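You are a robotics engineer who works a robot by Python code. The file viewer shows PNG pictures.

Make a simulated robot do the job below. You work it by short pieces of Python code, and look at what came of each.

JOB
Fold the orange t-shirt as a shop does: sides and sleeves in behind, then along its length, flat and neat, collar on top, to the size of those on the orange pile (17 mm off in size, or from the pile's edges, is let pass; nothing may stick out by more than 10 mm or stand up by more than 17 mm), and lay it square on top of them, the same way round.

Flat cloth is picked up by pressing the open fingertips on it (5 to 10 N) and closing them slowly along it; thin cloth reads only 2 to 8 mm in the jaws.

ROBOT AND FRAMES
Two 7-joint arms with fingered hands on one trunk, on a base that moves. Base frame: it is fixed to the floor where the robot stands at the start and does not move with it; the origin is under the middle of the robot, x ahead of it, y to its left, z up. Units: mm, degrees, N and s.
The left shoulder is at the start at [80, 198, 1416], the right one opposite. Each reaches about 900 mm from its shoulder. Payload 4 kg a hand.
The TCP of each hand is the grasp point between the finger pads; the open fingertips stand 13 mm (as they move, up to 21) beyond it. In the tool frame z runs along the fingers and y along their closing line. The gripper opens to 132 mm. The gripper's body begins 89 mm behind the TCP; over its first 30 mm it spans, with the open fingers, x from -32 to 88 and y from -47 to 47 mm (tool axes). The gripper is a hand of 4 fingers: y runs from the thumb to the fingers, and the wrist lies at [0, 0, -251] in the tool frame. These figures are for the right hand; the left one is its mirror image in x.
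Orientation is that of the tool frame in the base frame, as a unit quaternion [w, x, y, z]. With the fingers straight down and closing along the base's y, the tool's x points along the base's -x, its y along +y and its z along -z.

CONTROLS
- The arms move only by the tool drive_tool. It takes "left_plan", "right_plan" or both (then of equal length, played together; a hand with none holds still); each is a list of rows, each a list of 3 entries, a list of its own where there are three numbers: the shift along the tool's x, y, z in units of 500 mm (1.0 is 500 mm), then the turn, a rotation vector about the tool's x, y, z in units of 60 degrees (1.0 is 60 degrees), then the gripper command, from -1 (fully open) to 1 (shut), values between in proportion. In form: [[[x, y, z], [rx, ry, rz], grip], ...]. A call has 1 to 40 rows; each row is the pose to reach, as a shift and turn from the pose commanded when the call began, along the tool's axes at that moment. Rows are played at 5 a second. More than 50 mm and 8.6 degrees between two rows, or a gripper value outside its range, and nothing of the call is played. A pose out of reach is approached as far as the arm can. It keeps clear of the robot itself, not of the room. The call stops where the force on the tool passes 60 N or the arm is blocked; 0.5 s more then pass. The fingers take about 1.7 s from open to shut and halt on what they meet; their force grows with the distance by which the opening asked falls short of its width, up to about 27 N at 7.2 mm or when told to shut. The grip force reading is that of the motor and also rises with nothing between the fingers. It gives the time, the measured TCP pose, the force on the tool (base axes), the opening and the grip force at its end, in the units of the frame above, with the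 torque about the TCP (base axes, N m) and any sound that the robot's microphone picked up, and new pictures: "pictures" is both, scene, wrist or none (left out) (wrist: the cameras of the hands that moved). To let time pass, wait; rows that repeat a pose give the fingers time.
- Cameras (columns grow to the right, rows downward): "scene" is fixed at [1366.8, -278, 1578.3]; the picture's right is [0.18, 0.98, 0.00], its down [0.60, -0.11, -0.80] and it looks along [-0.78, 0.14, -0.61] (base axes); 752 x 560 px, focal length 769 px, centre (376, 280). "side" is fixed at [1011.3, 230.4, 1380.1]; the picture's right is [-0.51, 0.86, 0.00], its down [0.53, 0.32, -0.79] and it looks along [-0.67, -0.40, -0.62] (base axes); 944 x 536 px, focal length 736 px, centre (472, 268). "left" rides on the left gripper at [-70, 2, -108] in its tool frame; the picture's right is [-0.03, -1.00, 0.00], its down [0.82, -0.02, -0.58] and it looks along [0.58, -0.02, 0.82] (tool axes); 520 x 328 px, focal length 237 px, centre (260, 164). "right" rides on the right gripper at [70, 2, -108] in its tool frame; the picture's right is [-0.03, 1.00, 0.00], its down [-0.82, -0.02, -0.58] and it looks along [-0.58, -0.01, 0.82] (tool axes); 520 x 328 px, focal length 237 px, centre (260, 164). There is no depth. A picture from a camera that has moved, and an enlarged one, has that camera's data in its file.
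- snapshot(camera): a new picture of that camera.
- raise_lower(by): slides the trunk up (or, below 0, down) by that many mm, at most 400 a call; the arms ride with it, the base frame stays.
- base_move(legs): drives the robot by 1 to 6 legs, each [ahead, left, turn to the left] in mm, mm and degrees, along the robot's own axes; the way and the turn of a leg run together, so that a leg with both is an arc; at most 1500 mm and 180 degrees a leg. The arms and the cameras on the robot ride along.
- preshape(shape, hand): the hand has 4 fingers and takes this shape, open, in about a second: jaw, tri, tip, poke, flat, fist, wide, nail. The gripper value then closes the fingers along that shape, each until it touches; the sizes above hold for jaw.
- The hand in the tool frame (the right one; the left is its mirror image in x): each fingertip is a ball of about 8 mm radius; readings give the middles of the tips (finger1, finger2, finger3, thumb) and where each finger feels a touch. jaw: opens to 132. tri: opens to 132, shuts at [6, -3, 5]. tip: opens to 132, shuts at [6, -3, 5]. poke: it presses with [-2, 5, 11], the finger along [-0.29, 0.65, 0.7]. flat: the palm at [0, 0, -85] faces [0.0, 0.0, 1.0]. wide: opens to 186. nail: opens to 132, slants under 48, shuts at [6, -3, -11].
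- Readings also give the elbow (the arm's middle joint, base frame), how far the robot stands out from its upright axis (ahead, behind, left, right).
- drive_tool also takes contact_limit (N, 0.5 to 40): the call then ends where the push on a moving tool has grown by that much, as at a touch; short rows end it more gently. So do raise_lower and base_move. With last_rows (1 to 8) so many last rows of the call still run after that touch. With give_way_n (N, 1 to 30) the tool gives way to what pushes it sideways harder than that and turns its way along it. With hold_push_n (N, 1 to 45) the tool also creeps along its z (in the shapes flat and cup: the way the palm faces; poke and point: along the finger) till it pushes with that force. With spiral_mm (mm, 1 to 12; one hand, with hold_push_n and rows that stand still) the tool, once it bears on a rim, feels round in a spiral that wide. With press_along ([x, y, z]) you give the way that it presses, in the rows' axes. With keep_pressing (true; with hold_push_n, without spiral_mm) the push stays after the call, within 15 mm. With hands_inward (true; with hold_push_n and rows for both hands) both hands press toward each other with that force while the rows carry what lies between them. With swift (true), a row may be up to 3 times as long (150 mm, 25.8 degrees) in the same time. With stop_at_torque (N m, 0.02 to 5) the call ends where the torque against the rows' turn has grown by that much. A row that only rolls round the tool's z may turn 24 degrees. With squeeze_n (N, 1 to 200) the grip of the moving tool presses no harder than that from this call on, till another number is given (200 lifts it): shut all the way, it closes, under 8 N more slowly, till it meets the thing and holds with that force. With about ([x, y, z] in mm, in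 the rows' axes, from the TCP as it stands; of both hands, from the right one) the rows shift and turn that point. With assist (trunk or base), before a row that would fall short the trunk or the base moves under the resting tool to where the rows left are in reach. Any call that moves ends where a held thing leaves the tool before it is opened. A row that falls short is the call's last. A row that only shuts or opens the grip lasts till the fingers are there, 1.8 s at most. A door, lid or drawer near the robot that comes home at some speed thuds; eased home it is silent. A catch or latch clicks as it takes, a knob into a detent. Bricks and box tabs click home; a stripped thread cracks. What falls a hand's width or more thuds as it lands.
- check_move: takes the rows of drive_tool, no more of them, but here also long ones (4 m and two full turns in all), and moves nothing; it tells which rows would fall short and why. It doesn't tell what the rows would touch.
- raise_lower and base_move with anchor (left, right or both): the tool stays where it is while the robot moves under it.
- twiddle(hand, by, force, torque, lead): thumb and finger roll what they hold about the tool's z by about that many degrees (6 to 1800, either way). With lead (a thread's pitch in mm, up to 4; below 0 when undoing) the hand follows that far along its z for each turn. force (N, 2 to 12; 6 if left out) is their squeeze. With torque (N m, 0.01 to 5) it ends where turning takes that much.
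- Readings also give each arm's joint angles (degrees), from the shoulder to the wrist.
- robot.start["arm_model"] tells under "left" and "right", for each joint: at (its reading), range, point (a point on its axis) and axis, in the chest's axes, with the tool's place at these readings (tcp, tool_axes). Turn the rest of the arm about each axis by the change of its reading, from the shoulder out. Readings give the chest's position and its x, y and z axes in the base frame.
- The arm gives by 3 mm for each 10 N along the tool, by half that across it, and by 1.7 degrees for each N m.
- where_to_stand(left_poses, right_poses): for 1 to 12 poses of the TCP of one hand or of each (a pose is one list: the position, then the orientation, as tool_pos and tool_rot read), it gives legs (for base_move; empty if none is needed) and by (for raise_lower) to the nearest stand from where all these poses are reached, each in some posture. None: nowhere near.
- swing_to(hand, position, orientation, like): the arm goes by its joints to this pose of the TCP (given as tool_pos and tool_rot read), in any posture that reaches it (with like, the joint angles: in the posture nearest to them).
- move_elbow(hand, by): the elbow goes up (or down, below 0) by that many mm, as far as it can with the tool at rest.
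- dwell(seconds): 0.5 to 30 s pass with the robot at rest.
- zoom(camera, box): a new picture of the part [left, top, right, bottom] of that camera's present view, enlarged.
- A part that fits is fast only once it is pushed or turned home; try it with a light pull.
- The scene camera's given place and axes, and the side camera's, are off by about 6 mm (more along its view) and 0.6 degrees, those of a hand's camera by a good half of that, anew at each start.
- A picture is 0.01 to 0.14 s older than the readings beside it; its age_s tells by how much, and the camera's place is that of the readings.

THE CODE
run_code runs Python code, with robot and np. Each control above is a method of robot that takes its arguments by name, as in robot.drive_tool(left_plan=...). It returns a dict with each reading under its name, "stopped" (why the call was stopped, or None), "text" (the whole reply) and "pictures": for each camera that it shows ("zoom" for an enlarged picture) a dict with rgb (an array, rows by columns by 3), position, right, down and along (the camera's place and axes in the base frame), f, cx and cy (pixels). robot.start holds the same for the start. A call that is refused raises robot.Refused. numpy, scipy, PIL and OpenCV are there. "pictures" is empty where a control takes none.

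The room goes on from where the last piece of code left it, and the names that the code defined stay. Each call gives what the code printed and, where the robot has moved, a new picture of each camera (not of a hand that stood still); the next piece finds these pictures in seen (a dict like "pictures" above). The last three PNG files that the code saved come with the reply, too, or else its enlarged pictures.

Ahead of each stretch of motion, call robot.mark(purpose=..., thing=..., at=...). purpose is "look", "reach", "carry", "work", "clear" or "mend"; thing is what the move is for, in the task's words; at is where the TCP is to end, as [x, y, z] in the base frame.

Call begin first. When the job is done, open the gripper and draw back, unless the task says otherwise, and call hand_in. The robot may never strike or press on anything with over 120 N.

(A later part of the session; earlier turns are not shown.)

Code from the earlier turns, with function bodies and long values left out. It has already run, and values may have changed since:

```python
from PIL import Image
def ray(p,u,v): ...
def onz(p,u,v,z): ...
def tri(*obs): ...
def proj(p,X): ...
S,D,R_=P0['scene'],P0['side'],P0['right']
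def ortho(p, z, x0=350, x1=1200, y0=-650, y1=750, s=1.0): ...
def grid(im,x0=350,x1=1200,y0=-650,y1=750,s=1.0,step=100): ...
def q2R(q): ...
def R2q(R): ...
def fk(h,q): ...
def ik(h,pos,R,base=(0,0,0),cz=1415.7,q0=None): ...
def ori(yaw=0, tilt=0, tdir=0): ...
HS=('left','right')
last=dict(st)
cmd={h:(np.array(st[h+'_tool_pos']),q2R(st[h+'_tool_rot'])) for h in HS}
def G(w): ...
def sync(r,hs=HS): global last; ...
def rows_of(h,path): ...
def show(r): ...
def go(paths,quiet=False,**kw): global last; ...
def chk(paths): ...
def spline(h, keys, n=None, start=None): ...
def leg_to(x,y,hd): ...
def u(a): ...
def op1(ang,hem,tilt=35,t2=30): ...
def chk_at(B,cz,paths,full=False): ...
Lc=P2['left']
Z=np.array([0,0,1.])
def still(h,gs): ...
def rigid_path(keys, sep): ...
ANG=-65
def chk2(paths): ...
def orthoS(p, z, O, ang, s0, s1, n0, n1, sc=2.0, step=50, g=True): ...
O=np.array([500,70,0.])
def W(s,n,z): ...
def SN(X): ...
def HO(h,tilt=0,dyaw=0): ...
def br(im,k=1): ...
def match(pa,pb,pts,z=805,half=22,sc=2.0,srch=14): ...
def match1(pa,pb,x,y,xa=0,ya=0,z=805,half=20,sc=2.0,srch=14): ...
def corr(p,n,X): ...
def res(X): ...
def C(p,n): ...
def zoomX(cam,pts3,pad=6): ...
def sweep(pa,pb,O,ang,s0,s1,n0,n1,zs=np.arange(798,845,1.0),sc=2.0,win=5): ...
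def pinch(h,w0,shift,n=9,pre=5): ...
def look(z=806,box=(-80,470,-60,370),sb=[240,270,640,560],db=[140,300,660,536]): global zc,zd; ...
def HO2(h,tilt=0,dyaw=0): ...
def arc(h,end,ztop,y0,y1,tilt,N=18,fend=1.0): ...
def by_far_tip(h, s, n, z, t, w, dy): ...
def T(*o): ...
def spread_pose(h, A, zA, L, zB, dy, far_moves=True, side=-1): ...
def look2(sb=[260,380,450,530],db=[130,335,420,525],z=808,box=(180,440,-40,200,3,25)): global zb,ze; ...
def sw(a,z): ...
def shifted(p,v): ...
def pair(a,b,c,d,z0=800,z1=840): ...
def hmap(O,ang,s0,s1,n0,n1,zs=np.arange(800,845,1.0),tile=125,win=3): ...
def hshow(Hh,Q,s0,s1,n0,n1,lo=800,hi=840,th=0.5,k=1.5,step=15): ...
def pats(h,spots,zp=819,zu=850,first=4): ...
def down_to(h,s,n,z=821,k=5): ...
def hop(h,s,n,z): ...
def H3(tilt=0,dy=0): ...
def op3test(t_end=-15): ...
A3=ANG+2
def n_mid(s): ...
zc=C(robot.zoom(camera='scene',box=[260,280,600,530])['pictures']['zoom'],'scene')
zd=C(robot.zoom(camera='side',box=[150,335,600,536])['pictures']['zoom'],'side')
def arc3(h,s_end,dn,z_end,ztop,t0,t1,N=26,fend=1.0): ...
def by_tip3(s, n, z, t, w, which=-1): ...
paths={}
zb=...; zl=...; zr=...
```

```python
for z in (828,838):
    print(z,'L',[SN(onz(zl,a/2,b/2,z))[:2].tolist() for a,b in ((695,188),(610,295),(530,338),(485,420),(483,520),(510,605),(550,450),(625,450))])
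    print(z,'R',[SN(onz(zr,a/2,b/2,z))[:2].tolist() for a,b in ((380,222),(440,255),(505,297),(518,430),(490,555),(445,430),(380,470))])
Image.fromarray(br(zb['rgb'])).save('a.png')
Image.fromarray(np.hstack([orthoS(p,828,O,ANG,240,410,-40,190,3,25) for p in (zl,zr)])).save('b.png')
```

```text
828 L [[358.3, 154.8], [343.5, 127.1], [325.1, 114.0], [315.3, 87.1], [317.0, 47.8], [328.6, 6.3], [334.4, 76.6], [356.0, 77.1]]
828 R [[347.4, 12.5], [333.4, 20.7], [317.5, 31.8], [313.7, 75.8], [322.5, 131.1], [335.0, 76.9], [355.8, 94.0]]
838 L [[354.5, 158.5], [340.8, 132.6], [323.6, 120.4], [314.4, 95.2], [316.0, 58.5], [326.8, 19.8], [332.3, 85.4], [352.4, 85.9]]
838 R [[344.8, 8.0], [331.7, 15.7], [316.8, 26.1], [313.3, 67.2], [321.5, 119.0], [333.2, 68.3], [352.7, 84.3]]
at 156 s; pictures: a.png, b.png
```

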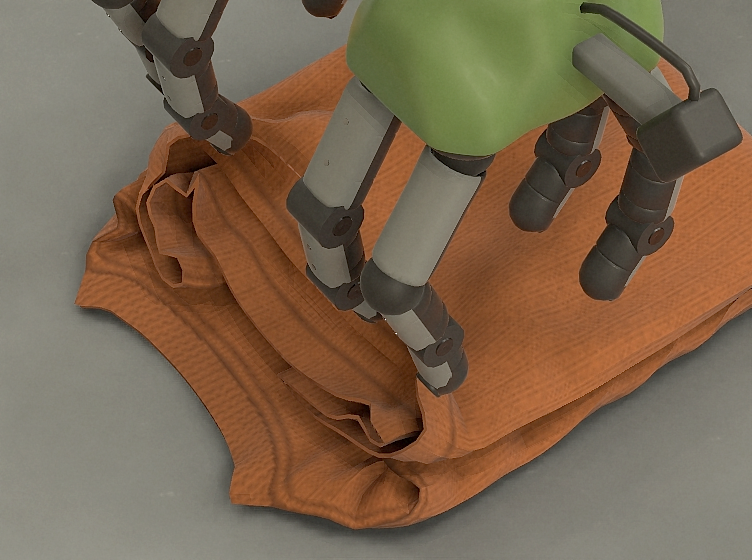

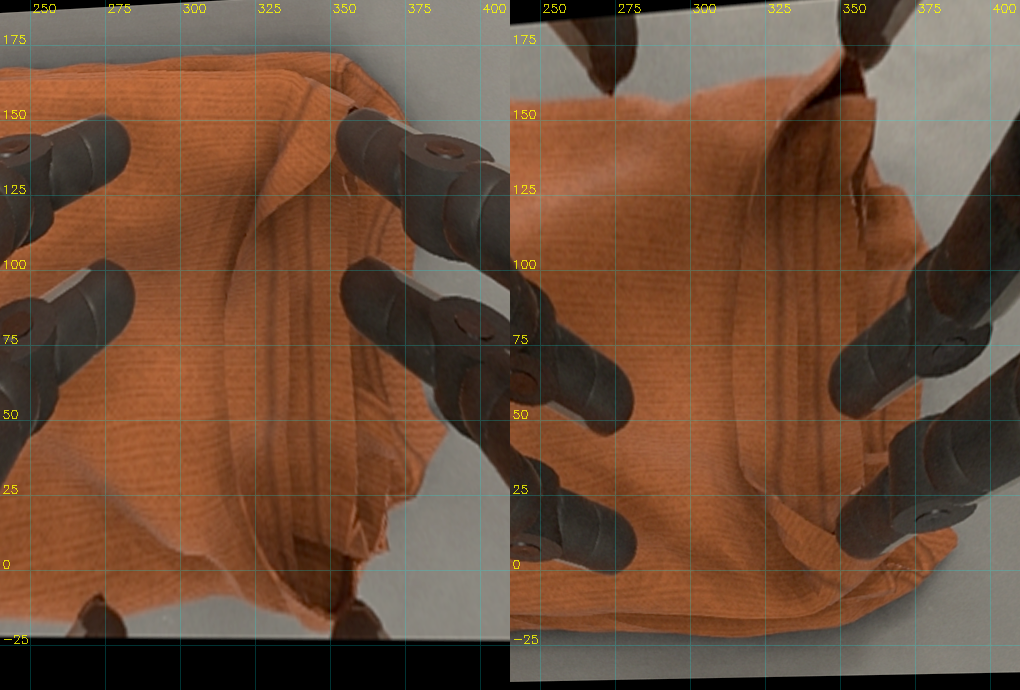

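```python
paths={}
for h,n in (('left',135),('right',18)):
    paths[h]=[by_tip3(s,n,z,0,44) for s,z in ((288,855),(297,841),(306,838),(316,839),(327,841),(338,840),(347,835),(353,828),(354,824),(354,824),(353,838),(340,862),(305,882),(262,890),(222,888))]
if chk2(paths):
    robot.mark(purpose='mend',thing='orange t-shirt, turned-back hem',at=paths['right'][8][0].round(0).tolist())
    r=go(paths,pictures='both');P12=r['pictures']
    zb=C(robot.zoom(camera='scene',box=[260,340,500,520])['pictures']['zoom'],'scene');ze=C(robot.zoom(camera='side',box=[150,330,450,520])['pictures']['zoom'],'side')
    Image.fromarray(br(ze['rgb'])).save('a.png');Image.fromarray(br(zb['rgb'])).save('b.png')
    Image.fromarray(np.hstack([orthoS(C(P12[h],h),818,O,ANG,140,420,-40,190,2.6,25) for h in HS])).save('c.png')
```

```text
ok
t 160.0 stopped None base [297.8, 119.7, -37.0] chest z 1349.8
  left [728.4, -100.8, 894.3] [-0.001, -0.233, 0.972, 0.001] F [-0.3, 1.9, -0.3] open 43.9 gf 0.0 q [-16.1, -6.2, 46.1, 69.9, 124.8, 141.8, -65.3] el [547.0, 139.0, 1077.0]
  right [623.8, -149.1, 893.8] [0.0, -0.234, 0.972, 0.001] F [-1.4, -1.2, 0.8] open 44.3 gf 0.1 q [-27.2, -17.3, 58.3, 67.0, 127.5, 138.1, 0.7] el [325.0, -98.0, 1086.0]
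at 160 s; pictures: scene, right, left, side, a.png, b.png, c.png
```

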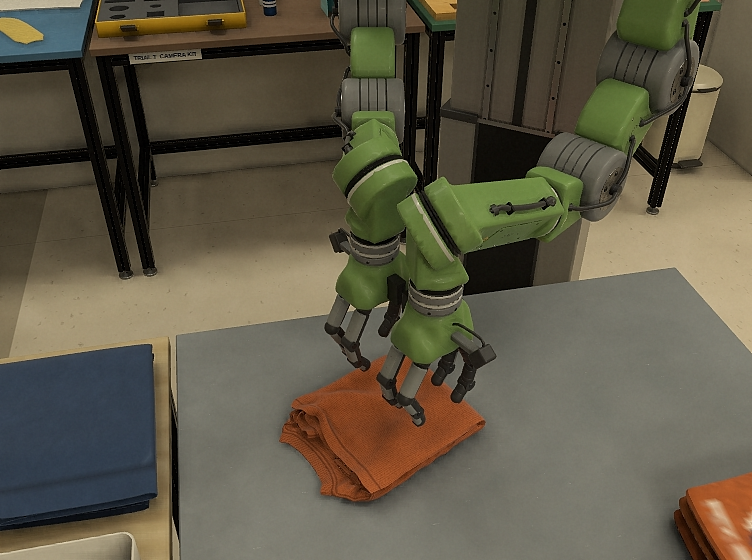

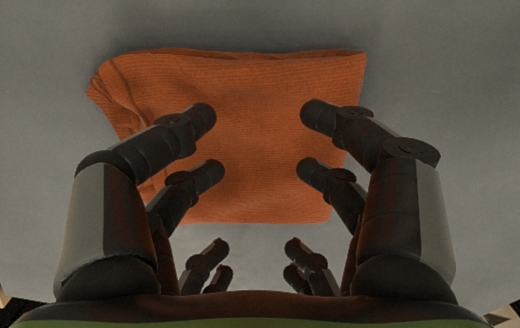

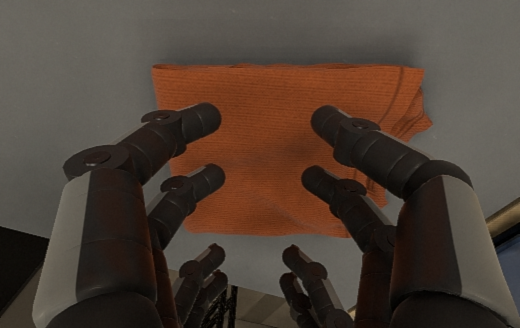

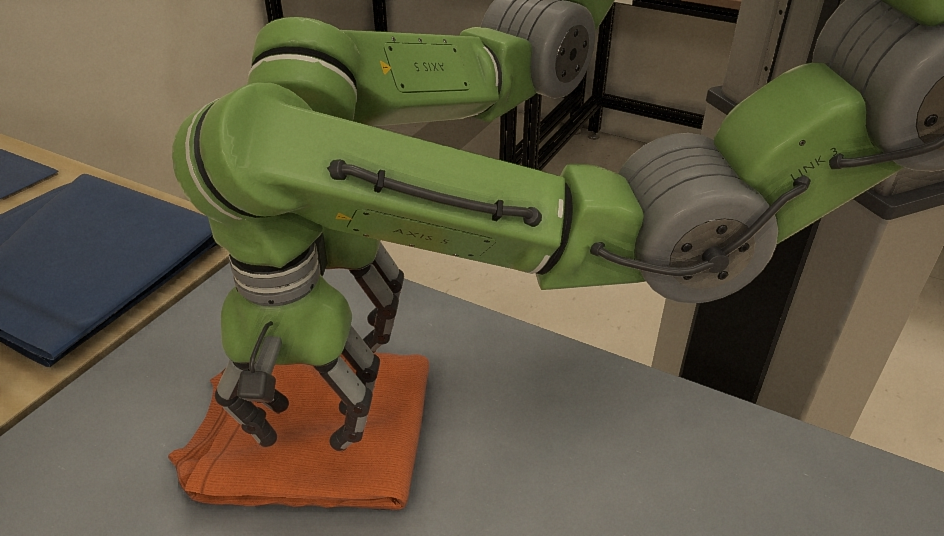

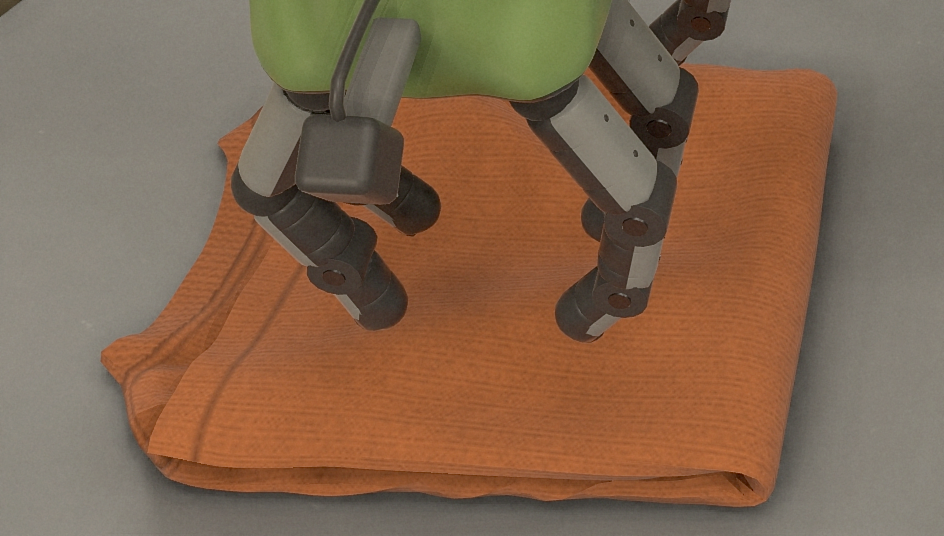

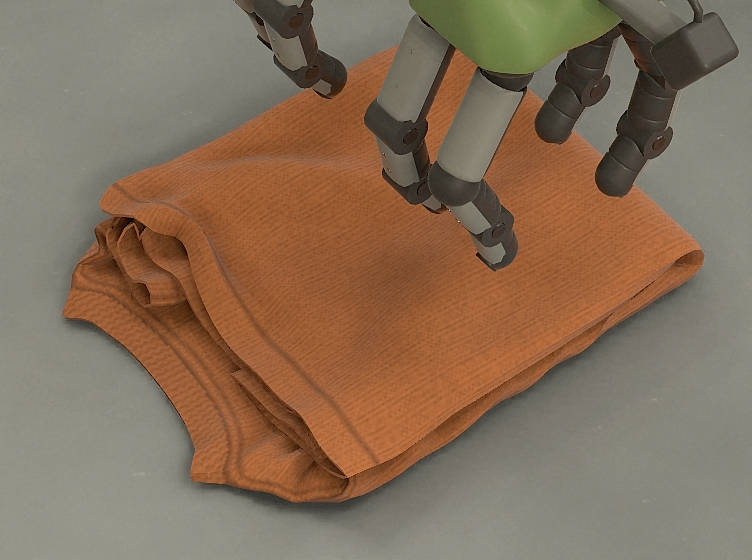

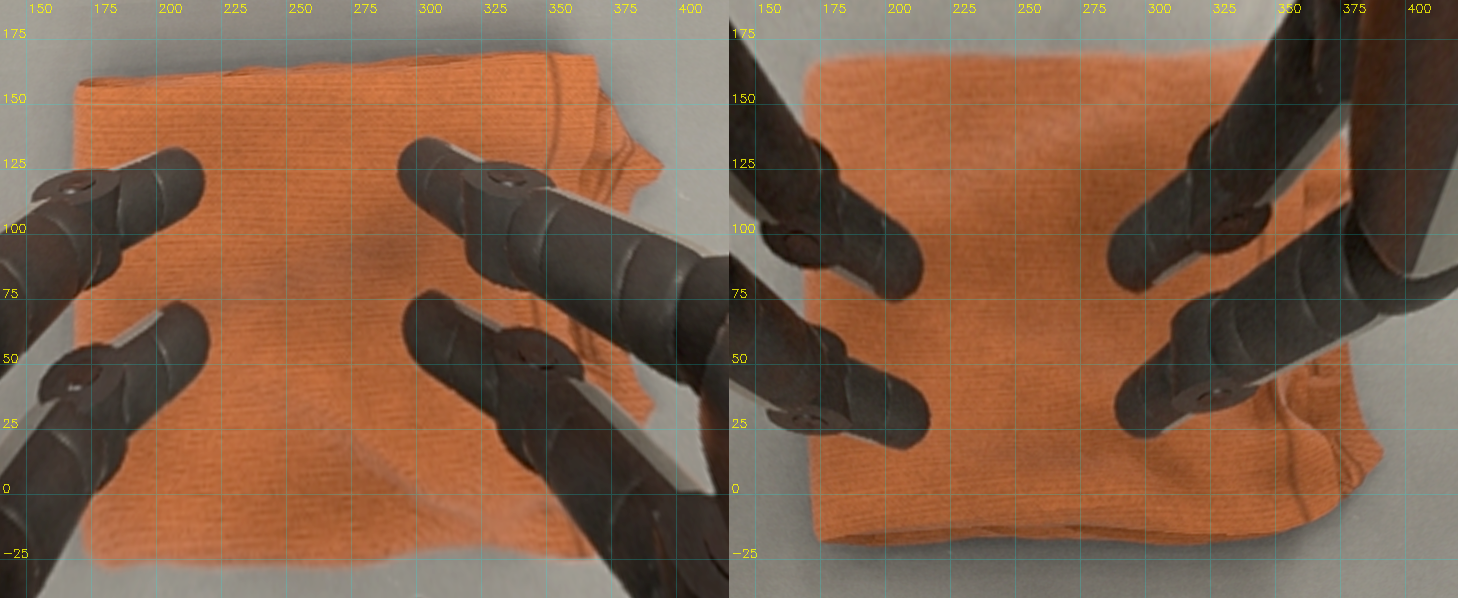

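```python
zb2=C(robot.zoom(camera='scene',box=[272,385,362,460])['pictures']['zoom'],'scene')
zr=C(robot.zoom(camera='right',box=[70,35,230,150])['pictures']['zoom'],'right')
Image.fromarray(br(zb2['rgb'])).save('a.png');Image.fromarray(br(zr['rgb'],2)).save('b.png')
def hm2(pa,pb,bx,zs,offs=(-1.5,-1,-0.5,0,0.5,1,1.5),dirv=None,win=3):
    c=[sweep(pa,shifted(pb,dirv*o),O,ANG,*bx,zs,2.0,win) for o in offs]
    print([round(float(np.percentile(x[1],75)),2) for x in c])
    k=np.argmax([x[1] for x in c],0);return np.choose(k,[x[0] for x in c]),np.choose(k,[x[1] for x in c])
bx=(150,420,-40,190);Hh,Q=hmap(O,ANG,*bx,zs=np.arange(800,856,1.0));Image.fromarray(hshow(Hh,Q,*bx,hi=850,k=1.8)).save('c.png')
```

```text
at 160 s; pictures: a.png, b.png, c.png
```

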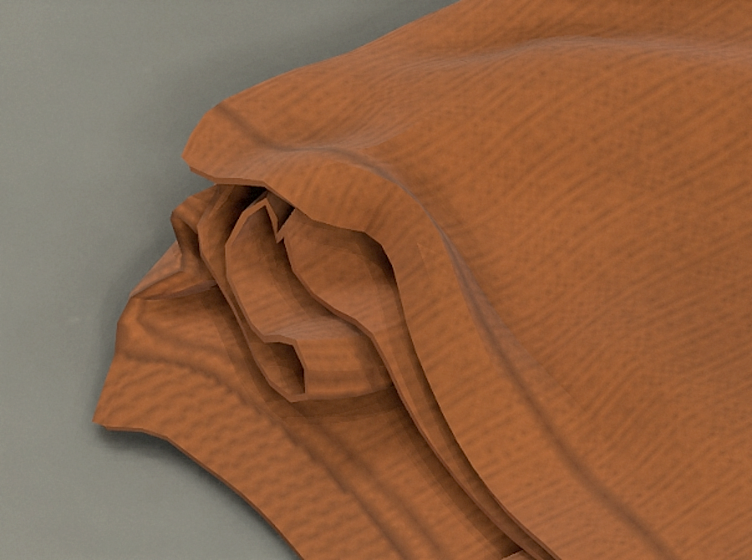

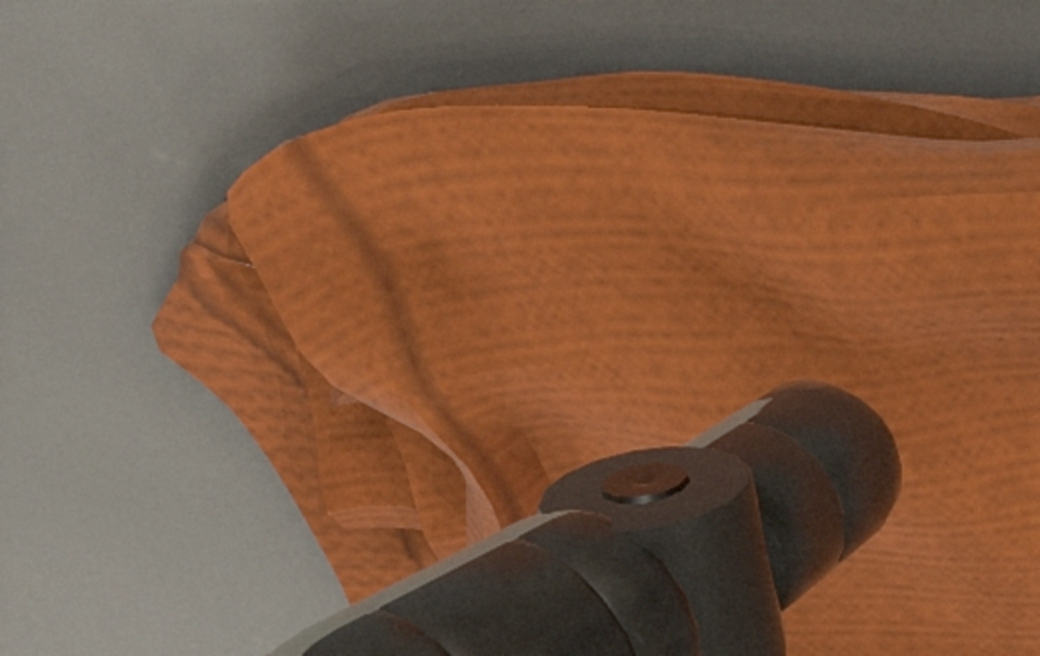

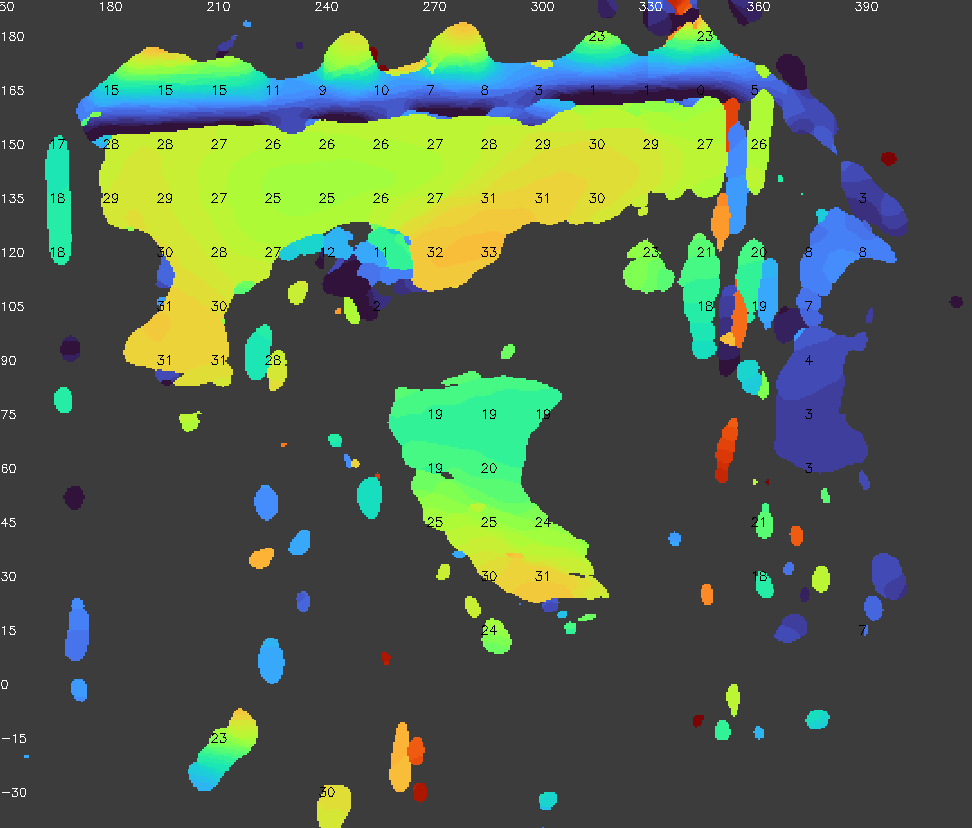

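```python
print(T((zb2,183,157),(zr,114,96.5)),T((zb2,385,238),(zr,231,231)),T((zb2,305,215),(zr,165,192)),T((zb2,303,395),(zr,163,256)),T((zb2,95,422),(zr,76,164)))
print('nose far corner',T((zb,702,262),(ze,772,485)),'top',T((zb,690,250),(ze,748,471)))
zl=C(robot.zoom(camera='left',box=[130,40,260,140])['pictures']['zoom'],'left');zr2=C(robot.zoom(camera='right',box=[280,30,400,130])['pictures']['zoom'],'right')
ze2=C(robot.zoom(camera='side',box=[340,440,440,520])['pictures']['zoom'],'side')
Image.fromarray(br(zl['rgb'],2)).save('a.png');Image.fromarray(br(zr2['rgb'],2)).save('b.png');Image.fromarray(br(ze2['rgb'])).save('c.png')
```

```text
([367.4, -5.3, 826.1], [0.8, 0.8]) ([348.2, 31.5, 825.6], [0.8, 0.8]) ([359.5, 19.8, 829.0], [2.7, 2.7]) ([375.5, 45.2, 816.0], [2.2, 2.2]) ([401.8, 20.4, 802.8], [0.7, 0.7])
nose far corner ([167.5, 155.5, 811.4], [2.2, 2.2]) top ([174.3, 155.5, 820.8], [0.4, 0.4])
at 160 s; pictures: a.png, b.png, c.png
```

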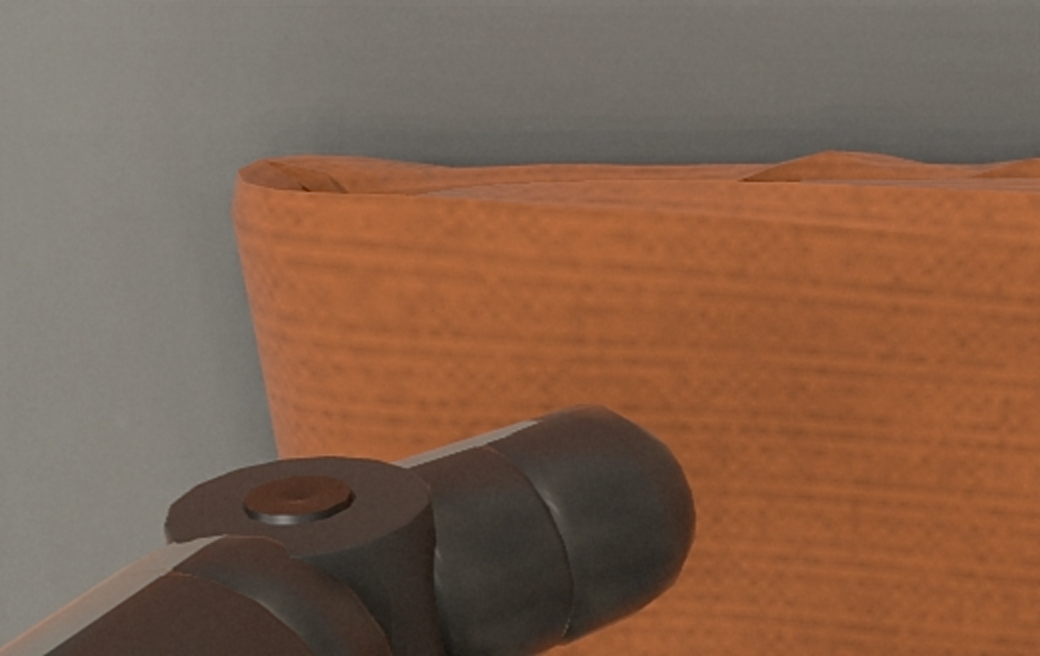

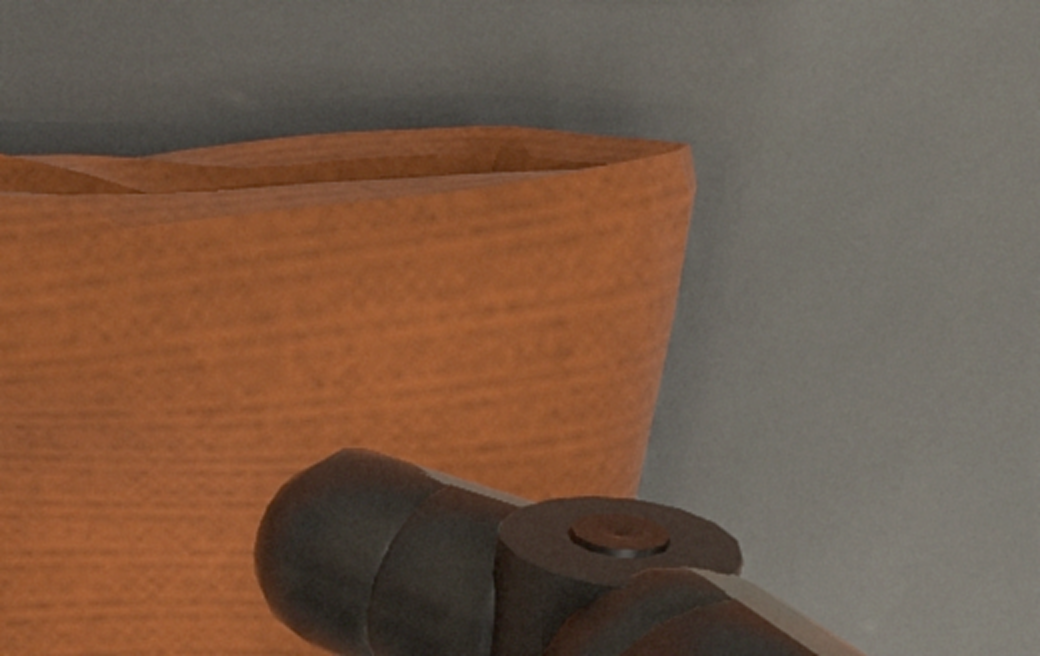

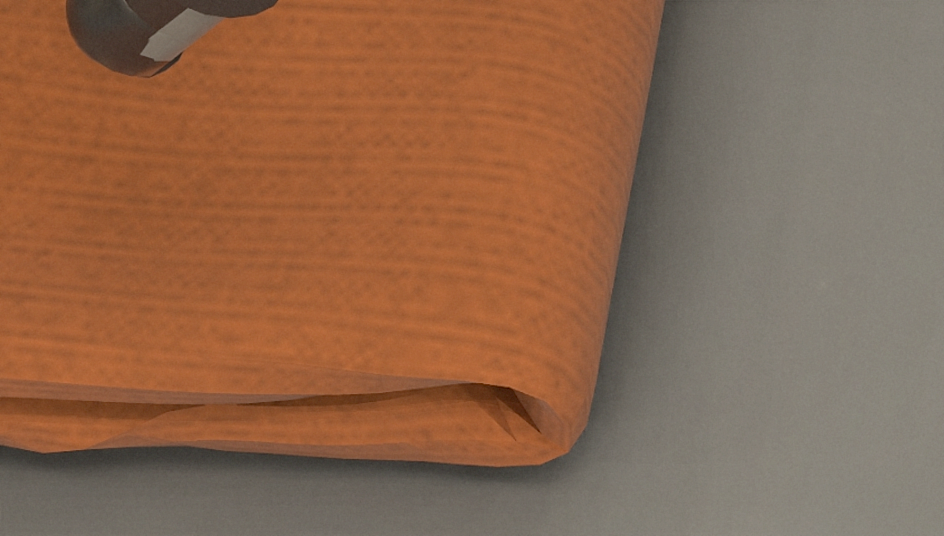

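```python
print([onz(C(Lc,'left'),u_,v,800)[:2].round(1).tolist() for u_,v in ((304,231),(433,0),(370,112))],[onz(C(S,'scene'),u_,v,800)[:2].round(1).tolist() for u_,v in ((675,267),(752,352))])
def H4(tilt,dy=0): return ori(1.7+dy,tilt,91.7+dy)   # robot at the left side; tilt>0: wrist toward +y
def two(xc,y,z,t,sep=128): return {'left':([xc+sep/2,y,z],H4(t)),'right':([xc-sep/2,y,z],H4(t))}
def seq2(L): return {h:[two(*a)[h] for a in L] for h in HS}
for by,cz in ((930,1250),(900,1250),(930,1300)):
    r=chk_at((740,by,-88.3),cz,seq2([(740,520,880,30),(740,480,800,55),(740,440,812,55),(740,440,845,55),(740,400,930,40),(740,330,1040,30)]))
for by,cz in ((720,1400),(740,1400),(720,1350)):
    r=chk_at((970,by,-88.3),cz,seq2([(970,330,1000,10),(970,405,1080,10),(970,300,975,-5),(970,185,872,-20),(970,185,872,-30)]))
```

```text
[[1115.4, 438.9], [679.9, 423.3], [827.2, 427.9]] [[419.0, 411.2], [637.5, 421.0]]
(740, 930, -88.3) 1250 ok
(740, 900, -88.3) 1250 ok
(740, 930, -88.3) 1300 ok
(970, 720, -88.3) 1400 {'left hand would fall short': 'row 5 (row 5: the arm is stretched; short by 1.0 mm and 7.0 degrees; the last pose is in reach with the trunk moved by -100.0 mm; with assist the robot looks for a place from which the rows are in reach)', 'right hand would fall short': 'row 5 (row 5: the arm is stretched; short by 1.0 mm and 5.0 degrees; the last pose is in reach with the trunk moved by -50.0 mm; with assist the robot looks for a place from which the rows are in reach)'}
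(970, 740, -88.3) 1400 {'left hand would fall short': 'row 4, 5 (row 4: the arm is stretched; short by 5.0 mm and 0.0 degrees; the last pose is in reach with the trunk moved by -150.0 mm; with assist the robot looks for a place from which the rows are in reach)', 'right hand would fall short': 'row 5 (row 5: the arm is stretched; short by 1.0 mm and 9.0 degrees; the last pose is in reach with the trunk moved by -100.0 mm; with assist the robot looks for a place from which the rows are in reach)'}
(970, 720, -88.3) 1350 {'left hand would fall short': 'row 2, 3 (row 2: joint 3, 6 at its end (1 is at the shoulder); short by 36.0 mm and 0.0 degrees; the last pose is in reach with the trunk moved by -50.0 mm; with assist the robot looks for a place from which the rows are in reach)', 'right hand would fall short': 'row 2, 3 (row 2: joint 3, 6 at its end (1 is at the shoulder); short by 33.0 mm and 0.0 degrees; another posture of the arm reaches the last pose; with assist the robot looks for a place from which the rows are in reach)'}
at 160 s; pictures: scene, side
```

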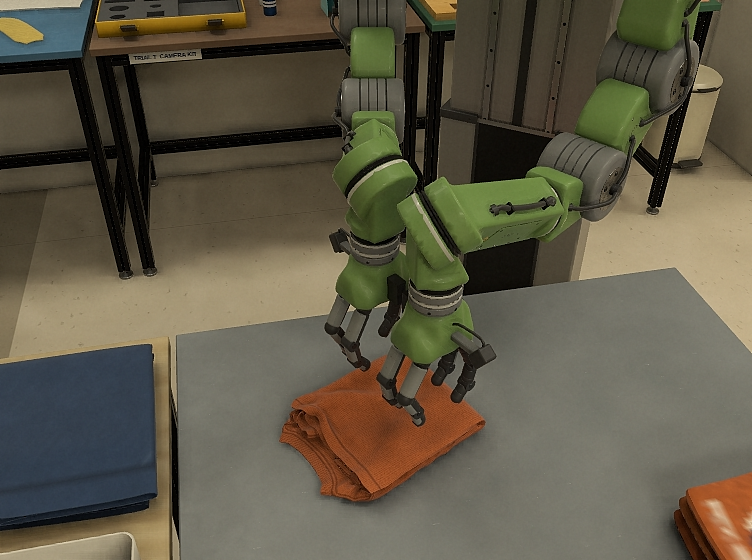

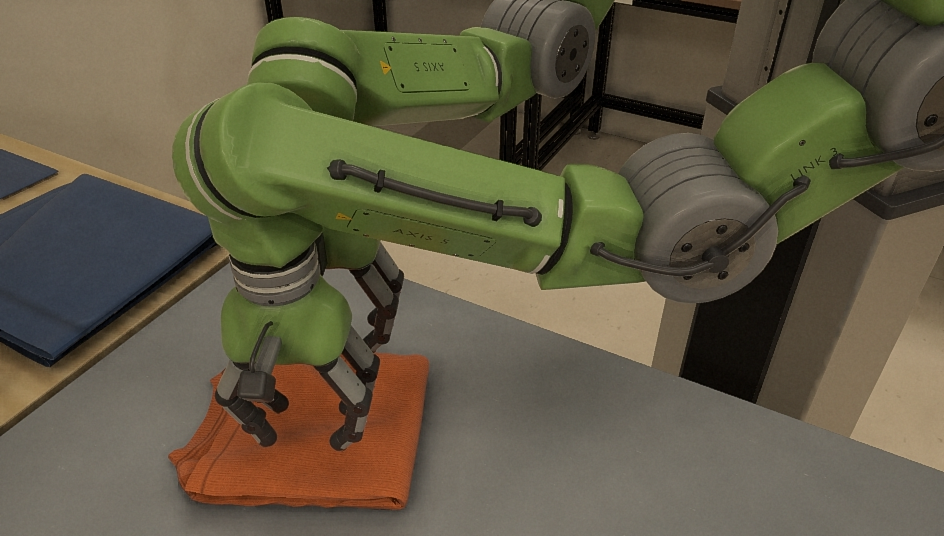

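```python
def RB(a,l,z):
    bx_,by_,bh=last['robot x, y, heading'];return np.array([bx_,by_,z])+a*u(bh)+l*u(bh+90)
bh=last['robot x, y, heading'][2]
Pd0=W(238,72,821);Yd0=A3+180
pl=spline('left',[(6,W(245,105,885),ori(72),G(95)),(12,W(238,72,850),ori(Yd0),-1.0),(14,Pd0,ori(Yd0),-1.0)])
pr=spline('right',[(6,RB(375,-135,925),ori(bh+78),G(50)),(14,RB(350,-190,940),ori(bh+90),G(60))])
Pd1=np.array([705,392,821.]);Yd1=92.0
def drag(f0,f1,n,z):
    out=[]
    for i in range(1,n+1):
        x=i/n;f=f0+(f1-f0)*(0.5*x+0.5*(3*x*x-2*x**3));p=Pd0+(Pd1-Pd0)*f;p[2]=z
        out.append((p,ori(Yd0+(Yd1-Yd0)*min(1,f/0.8)),-1.0))
    return out
if chk2({'left':pl+drag(0,1,26,817),'right':pr+[pr[-1]]*26}):
    robot.mark(purpose='reach',thing='folded orange t-shirt',at=Pd0.round(0).tolist())
    r=go({'left':pl,'right':pr},pictures='none')
    r=go({'left':still('left',[-1.0]*5)},hold_push_n=6,pictures='both')
    zb=C(robot.zoom(camera='scene',box=[260,340,500,520])['pictures']['zoom'],'scene')
    Image.fromarray(orthoS(zb,815,O,ANG,140,420,-40,190,3,25)).save('a.png')
```

```text
ok
t 164.1 stopped None base [297.8, 119.7, -37.0] chest z 1349.8
  left [664.0, -114.5, 823.2] [-0.002, 0.852, -0.524, -0.001] F [0.3, 1.3, 3.2] open 130.9 gf 0.1 q [-24.8, 0.4, 18.6, 85.3, 131.7, 131.7, 40.4] el [519.0, 154.0, 1035.0]
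  right [463.1, -242.2, 940.5] [0.001, -0.444, 0.896, 0.002] F [-1.8, -1.2, -0.3] open 59.9 gf 0.0 q [-1.4, -54.4, 82.7, 81.9, 124.4, 142.4, -53.9] el [219.0, -68.0, 1121.0]
t 165.2 stopped None base [297.8, 119.7, -37.0] chest z 1349.8
  left [663.8, -114.6, 821.7] [-0.002, 0.851, -0.525, -0.001] F [-2.1, 0.4, 5.8] open 131.2 gf 0.1 q [-24.9, 0.4, 18.4, 85.2, 132.0, 131.2, 40.7] el [519.0, 154.0, 1035.0]
  right [463.0, -242.2, 940.5] [0.001, -0.444, 0.896, 0.002] F [-1.6, -1.8, -0.6] open 59.9 gf 0.1 q [-1.4, -54.4, 82.7, 81.8, 124.4, 142.4, -53.9] el [219.0, -68.0, 1121.0]
at 165 s; pictures: scene, right, left, side, a.png
```

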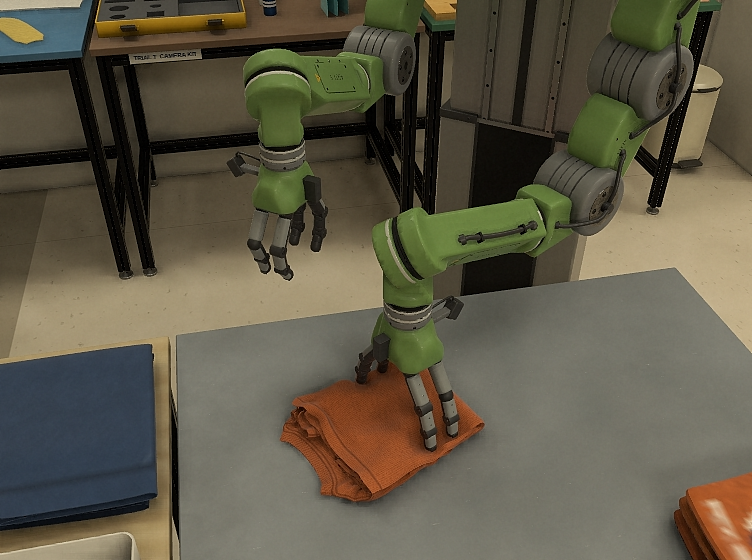

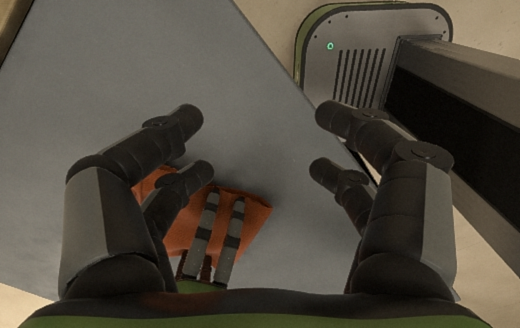

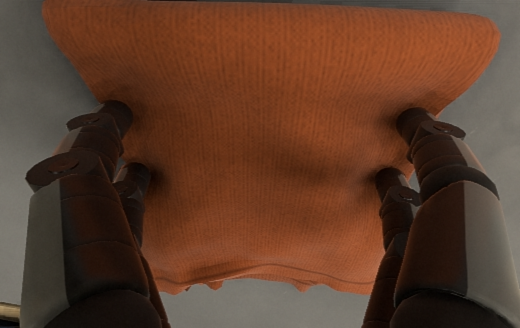

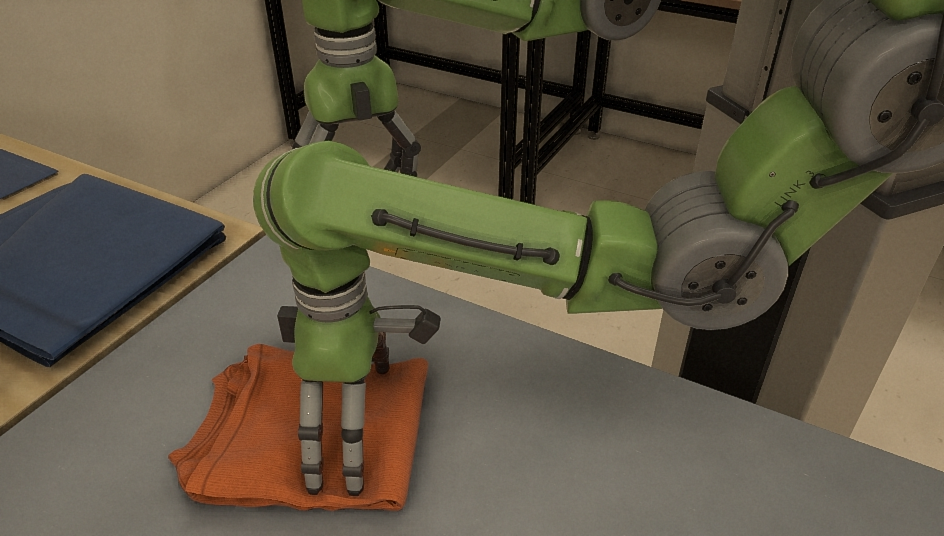

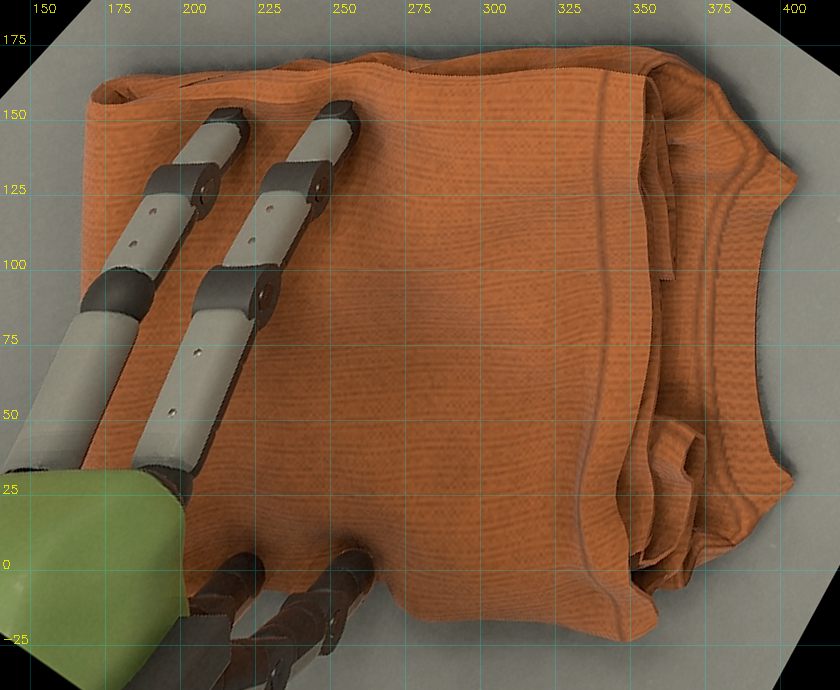

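```python
Pd0=cmd['left'][0].copy()
robot.mark(purpose='carry',thing='folded orange t-shirt, slide to the table edge',at=Pd1.tolist())
r=go({'left':drag(0,0.33,10,cmd['left'][0][2])},hold_push_n=6,pictures='both')
def frame_left():
    # frame that puts the left hand where it first pressed (s=238,n=72)
    p,Rq=cmd['left'];ang=np.degrees(np.arctan2(*Rq.apply([1,0,0])[1::-1]))-2
    return p-u(ang)*238-u(ang+90)*71,ang
Of,af=frame_left();print(Of,af)
zb=C(robot.zoom(camera='scene',box=[380,300,640,500])['pictures']['zoom'],'scene')
Image.fromarray(orthoS(zb,815,Of,af,140,420,-40,190,3,25)).save('a.png')
```

```text
t 167.7 stopped None base [297.8, 119.7, -37.0] chest z 1349.8
  left [676.8, 52.0, 820.6] [0.002, 0.803, -0.595, 0.003] F [-0.3, -3.4, 5.8] open 130.3 gf 0.1 q [-4.9, -24.9, 24.4, 105.3, 132.1, 131.7, 10.7] el [450.0, 257.0, 1029.0]
  right [462.7, -241.8, 940.7] [0.002, -0.444, 0.896, 0.001] F [-1.1, -2.6, -0.1] open 59.9 gf 0.2 q [-1.4, -54.4, 82.7, 81.8, 124.4, 142.4, -53.9] el [219.0, -68.0, 1121.0]
[546.89675008 263.6840704  820.6       ] -75.07484669301184
at 168 s; pictures: scene, left, side, a.png
```

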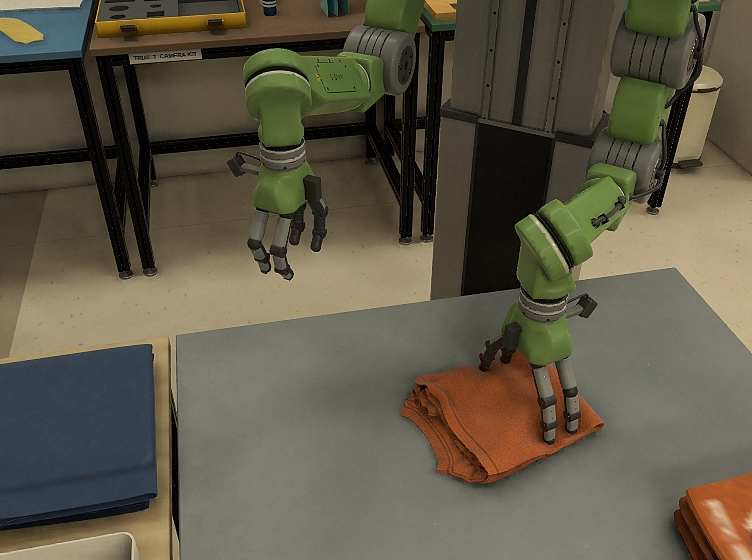

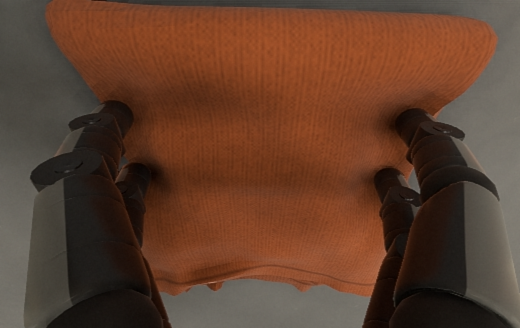

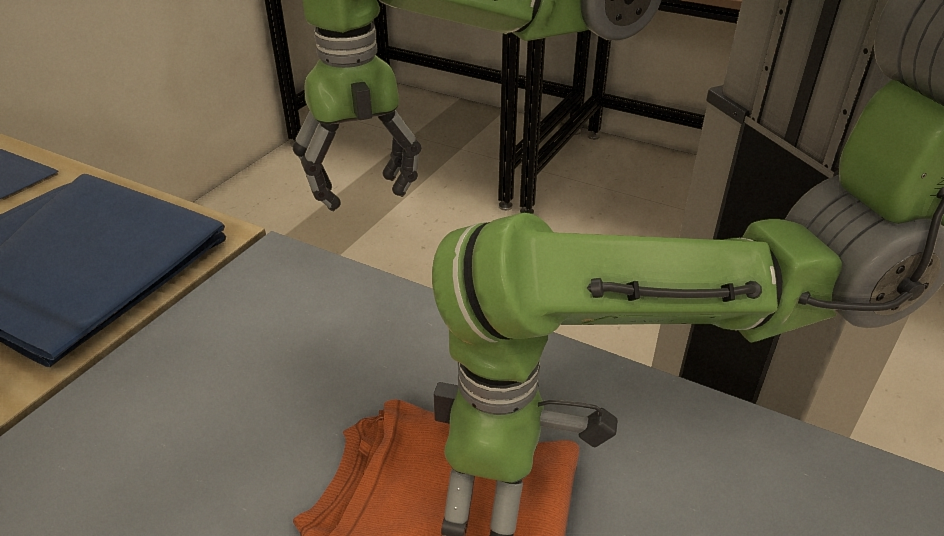

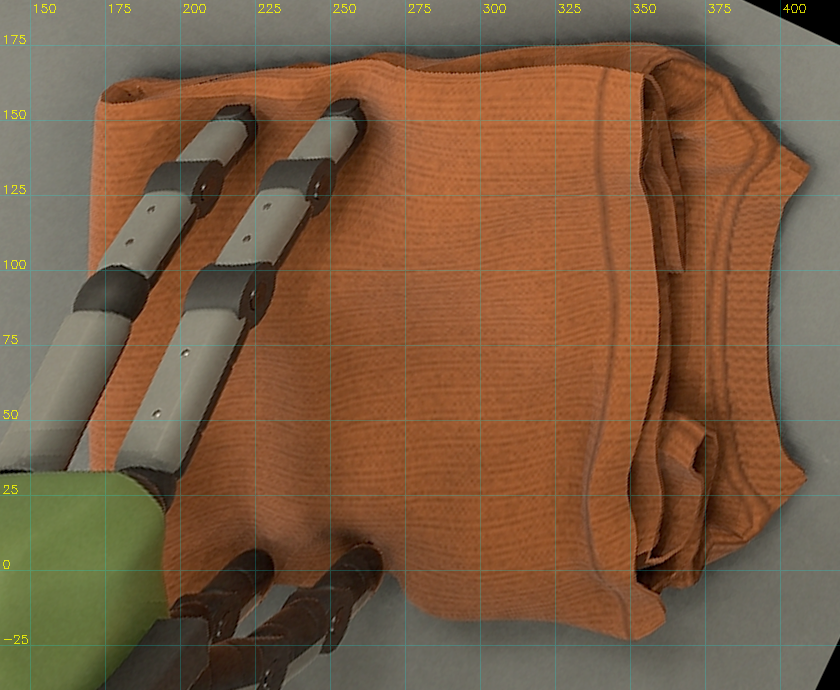

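```python
Pd1=np.array([705,394,821.])
pth=drag(0.33,1,19,cmd['left'][0][2])
if chk2({'left':pth}):
    r=go({'left':pth},hold_push_n=6,pictures='wrist');Pe0=r['pictures']
    p,Rq=cmd['left']
    robot.mark(purpose='clear',thing='folded orange t-shirt',at=(p+Z*110).round(0).tolist())
    pl=[(p+Z*15,Rq,-1.0),(p+Z*45,Rq,-1.0),(p+Z*85+np.array([0,5,0]),Rq,-1.0),(p+Z*115+np.array([0,12,0]),Rq,-1.0)]
    r=go({'left':pl},pictures='both');Pe=r['pictures']
    pe=C(Pe['left'],'left')
    Image.fromarray(grid(ortho(pe,815,560,860,180,520,3),560,860,180,520,3,25)).save('a.png')
```

```text
ok
t 172.1 stopped None base [297.8, 119.7, -37.0] chest z 1349.8
  left [705.5, 395.2, 820.8] [-0.002, 0.718, -0.696, -0.001] F [-0.5, -0.8, 5.4] open 131.0 gf 0.1 q [72.3, -28.7, 35.2, 96.3, 133.8, 128.7, -79.8] el [456.0, 218.0, 1040.0]
  right [462.9, -241.6, 940.8] [0.002, -0.444, 0.896, 0.001] F [-1.1, -2.9, 0.5] open 59.9 gf 0.0 q [-1.4, -54.4, 82.7, 81.8, 124.4, 142.4, -53.9] el [219.0, -68.0, 1121.0]
t 174.3 stopped None base [297.8, 119.7, -37.0] chest z 1353.7
  left [706.9, 405.8, 933.2] [-0.001, 0.718, -0.696, -0.004] F [-1.7, 0.3, 0.0] open 130.9 gf 0.1 q [73.5, -40.4, 65.7, 89.6, 115.0, 153.3, -99.6] el [473.0, 230.0, 1089.0]
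  right [463.2, -241.2, 940.8] [0.001, -0.444, 0.896, 0.0] F [-0.5, -2.8, 1.0] open 59.9 gf 0.1 q [-1.4, -53.1, 80.5, 82.9, 124.1, 142.8, -54.2] el [219.0, -68.0, 1120.0]
at 174 s; pictures: scene, left, side, a.png
```

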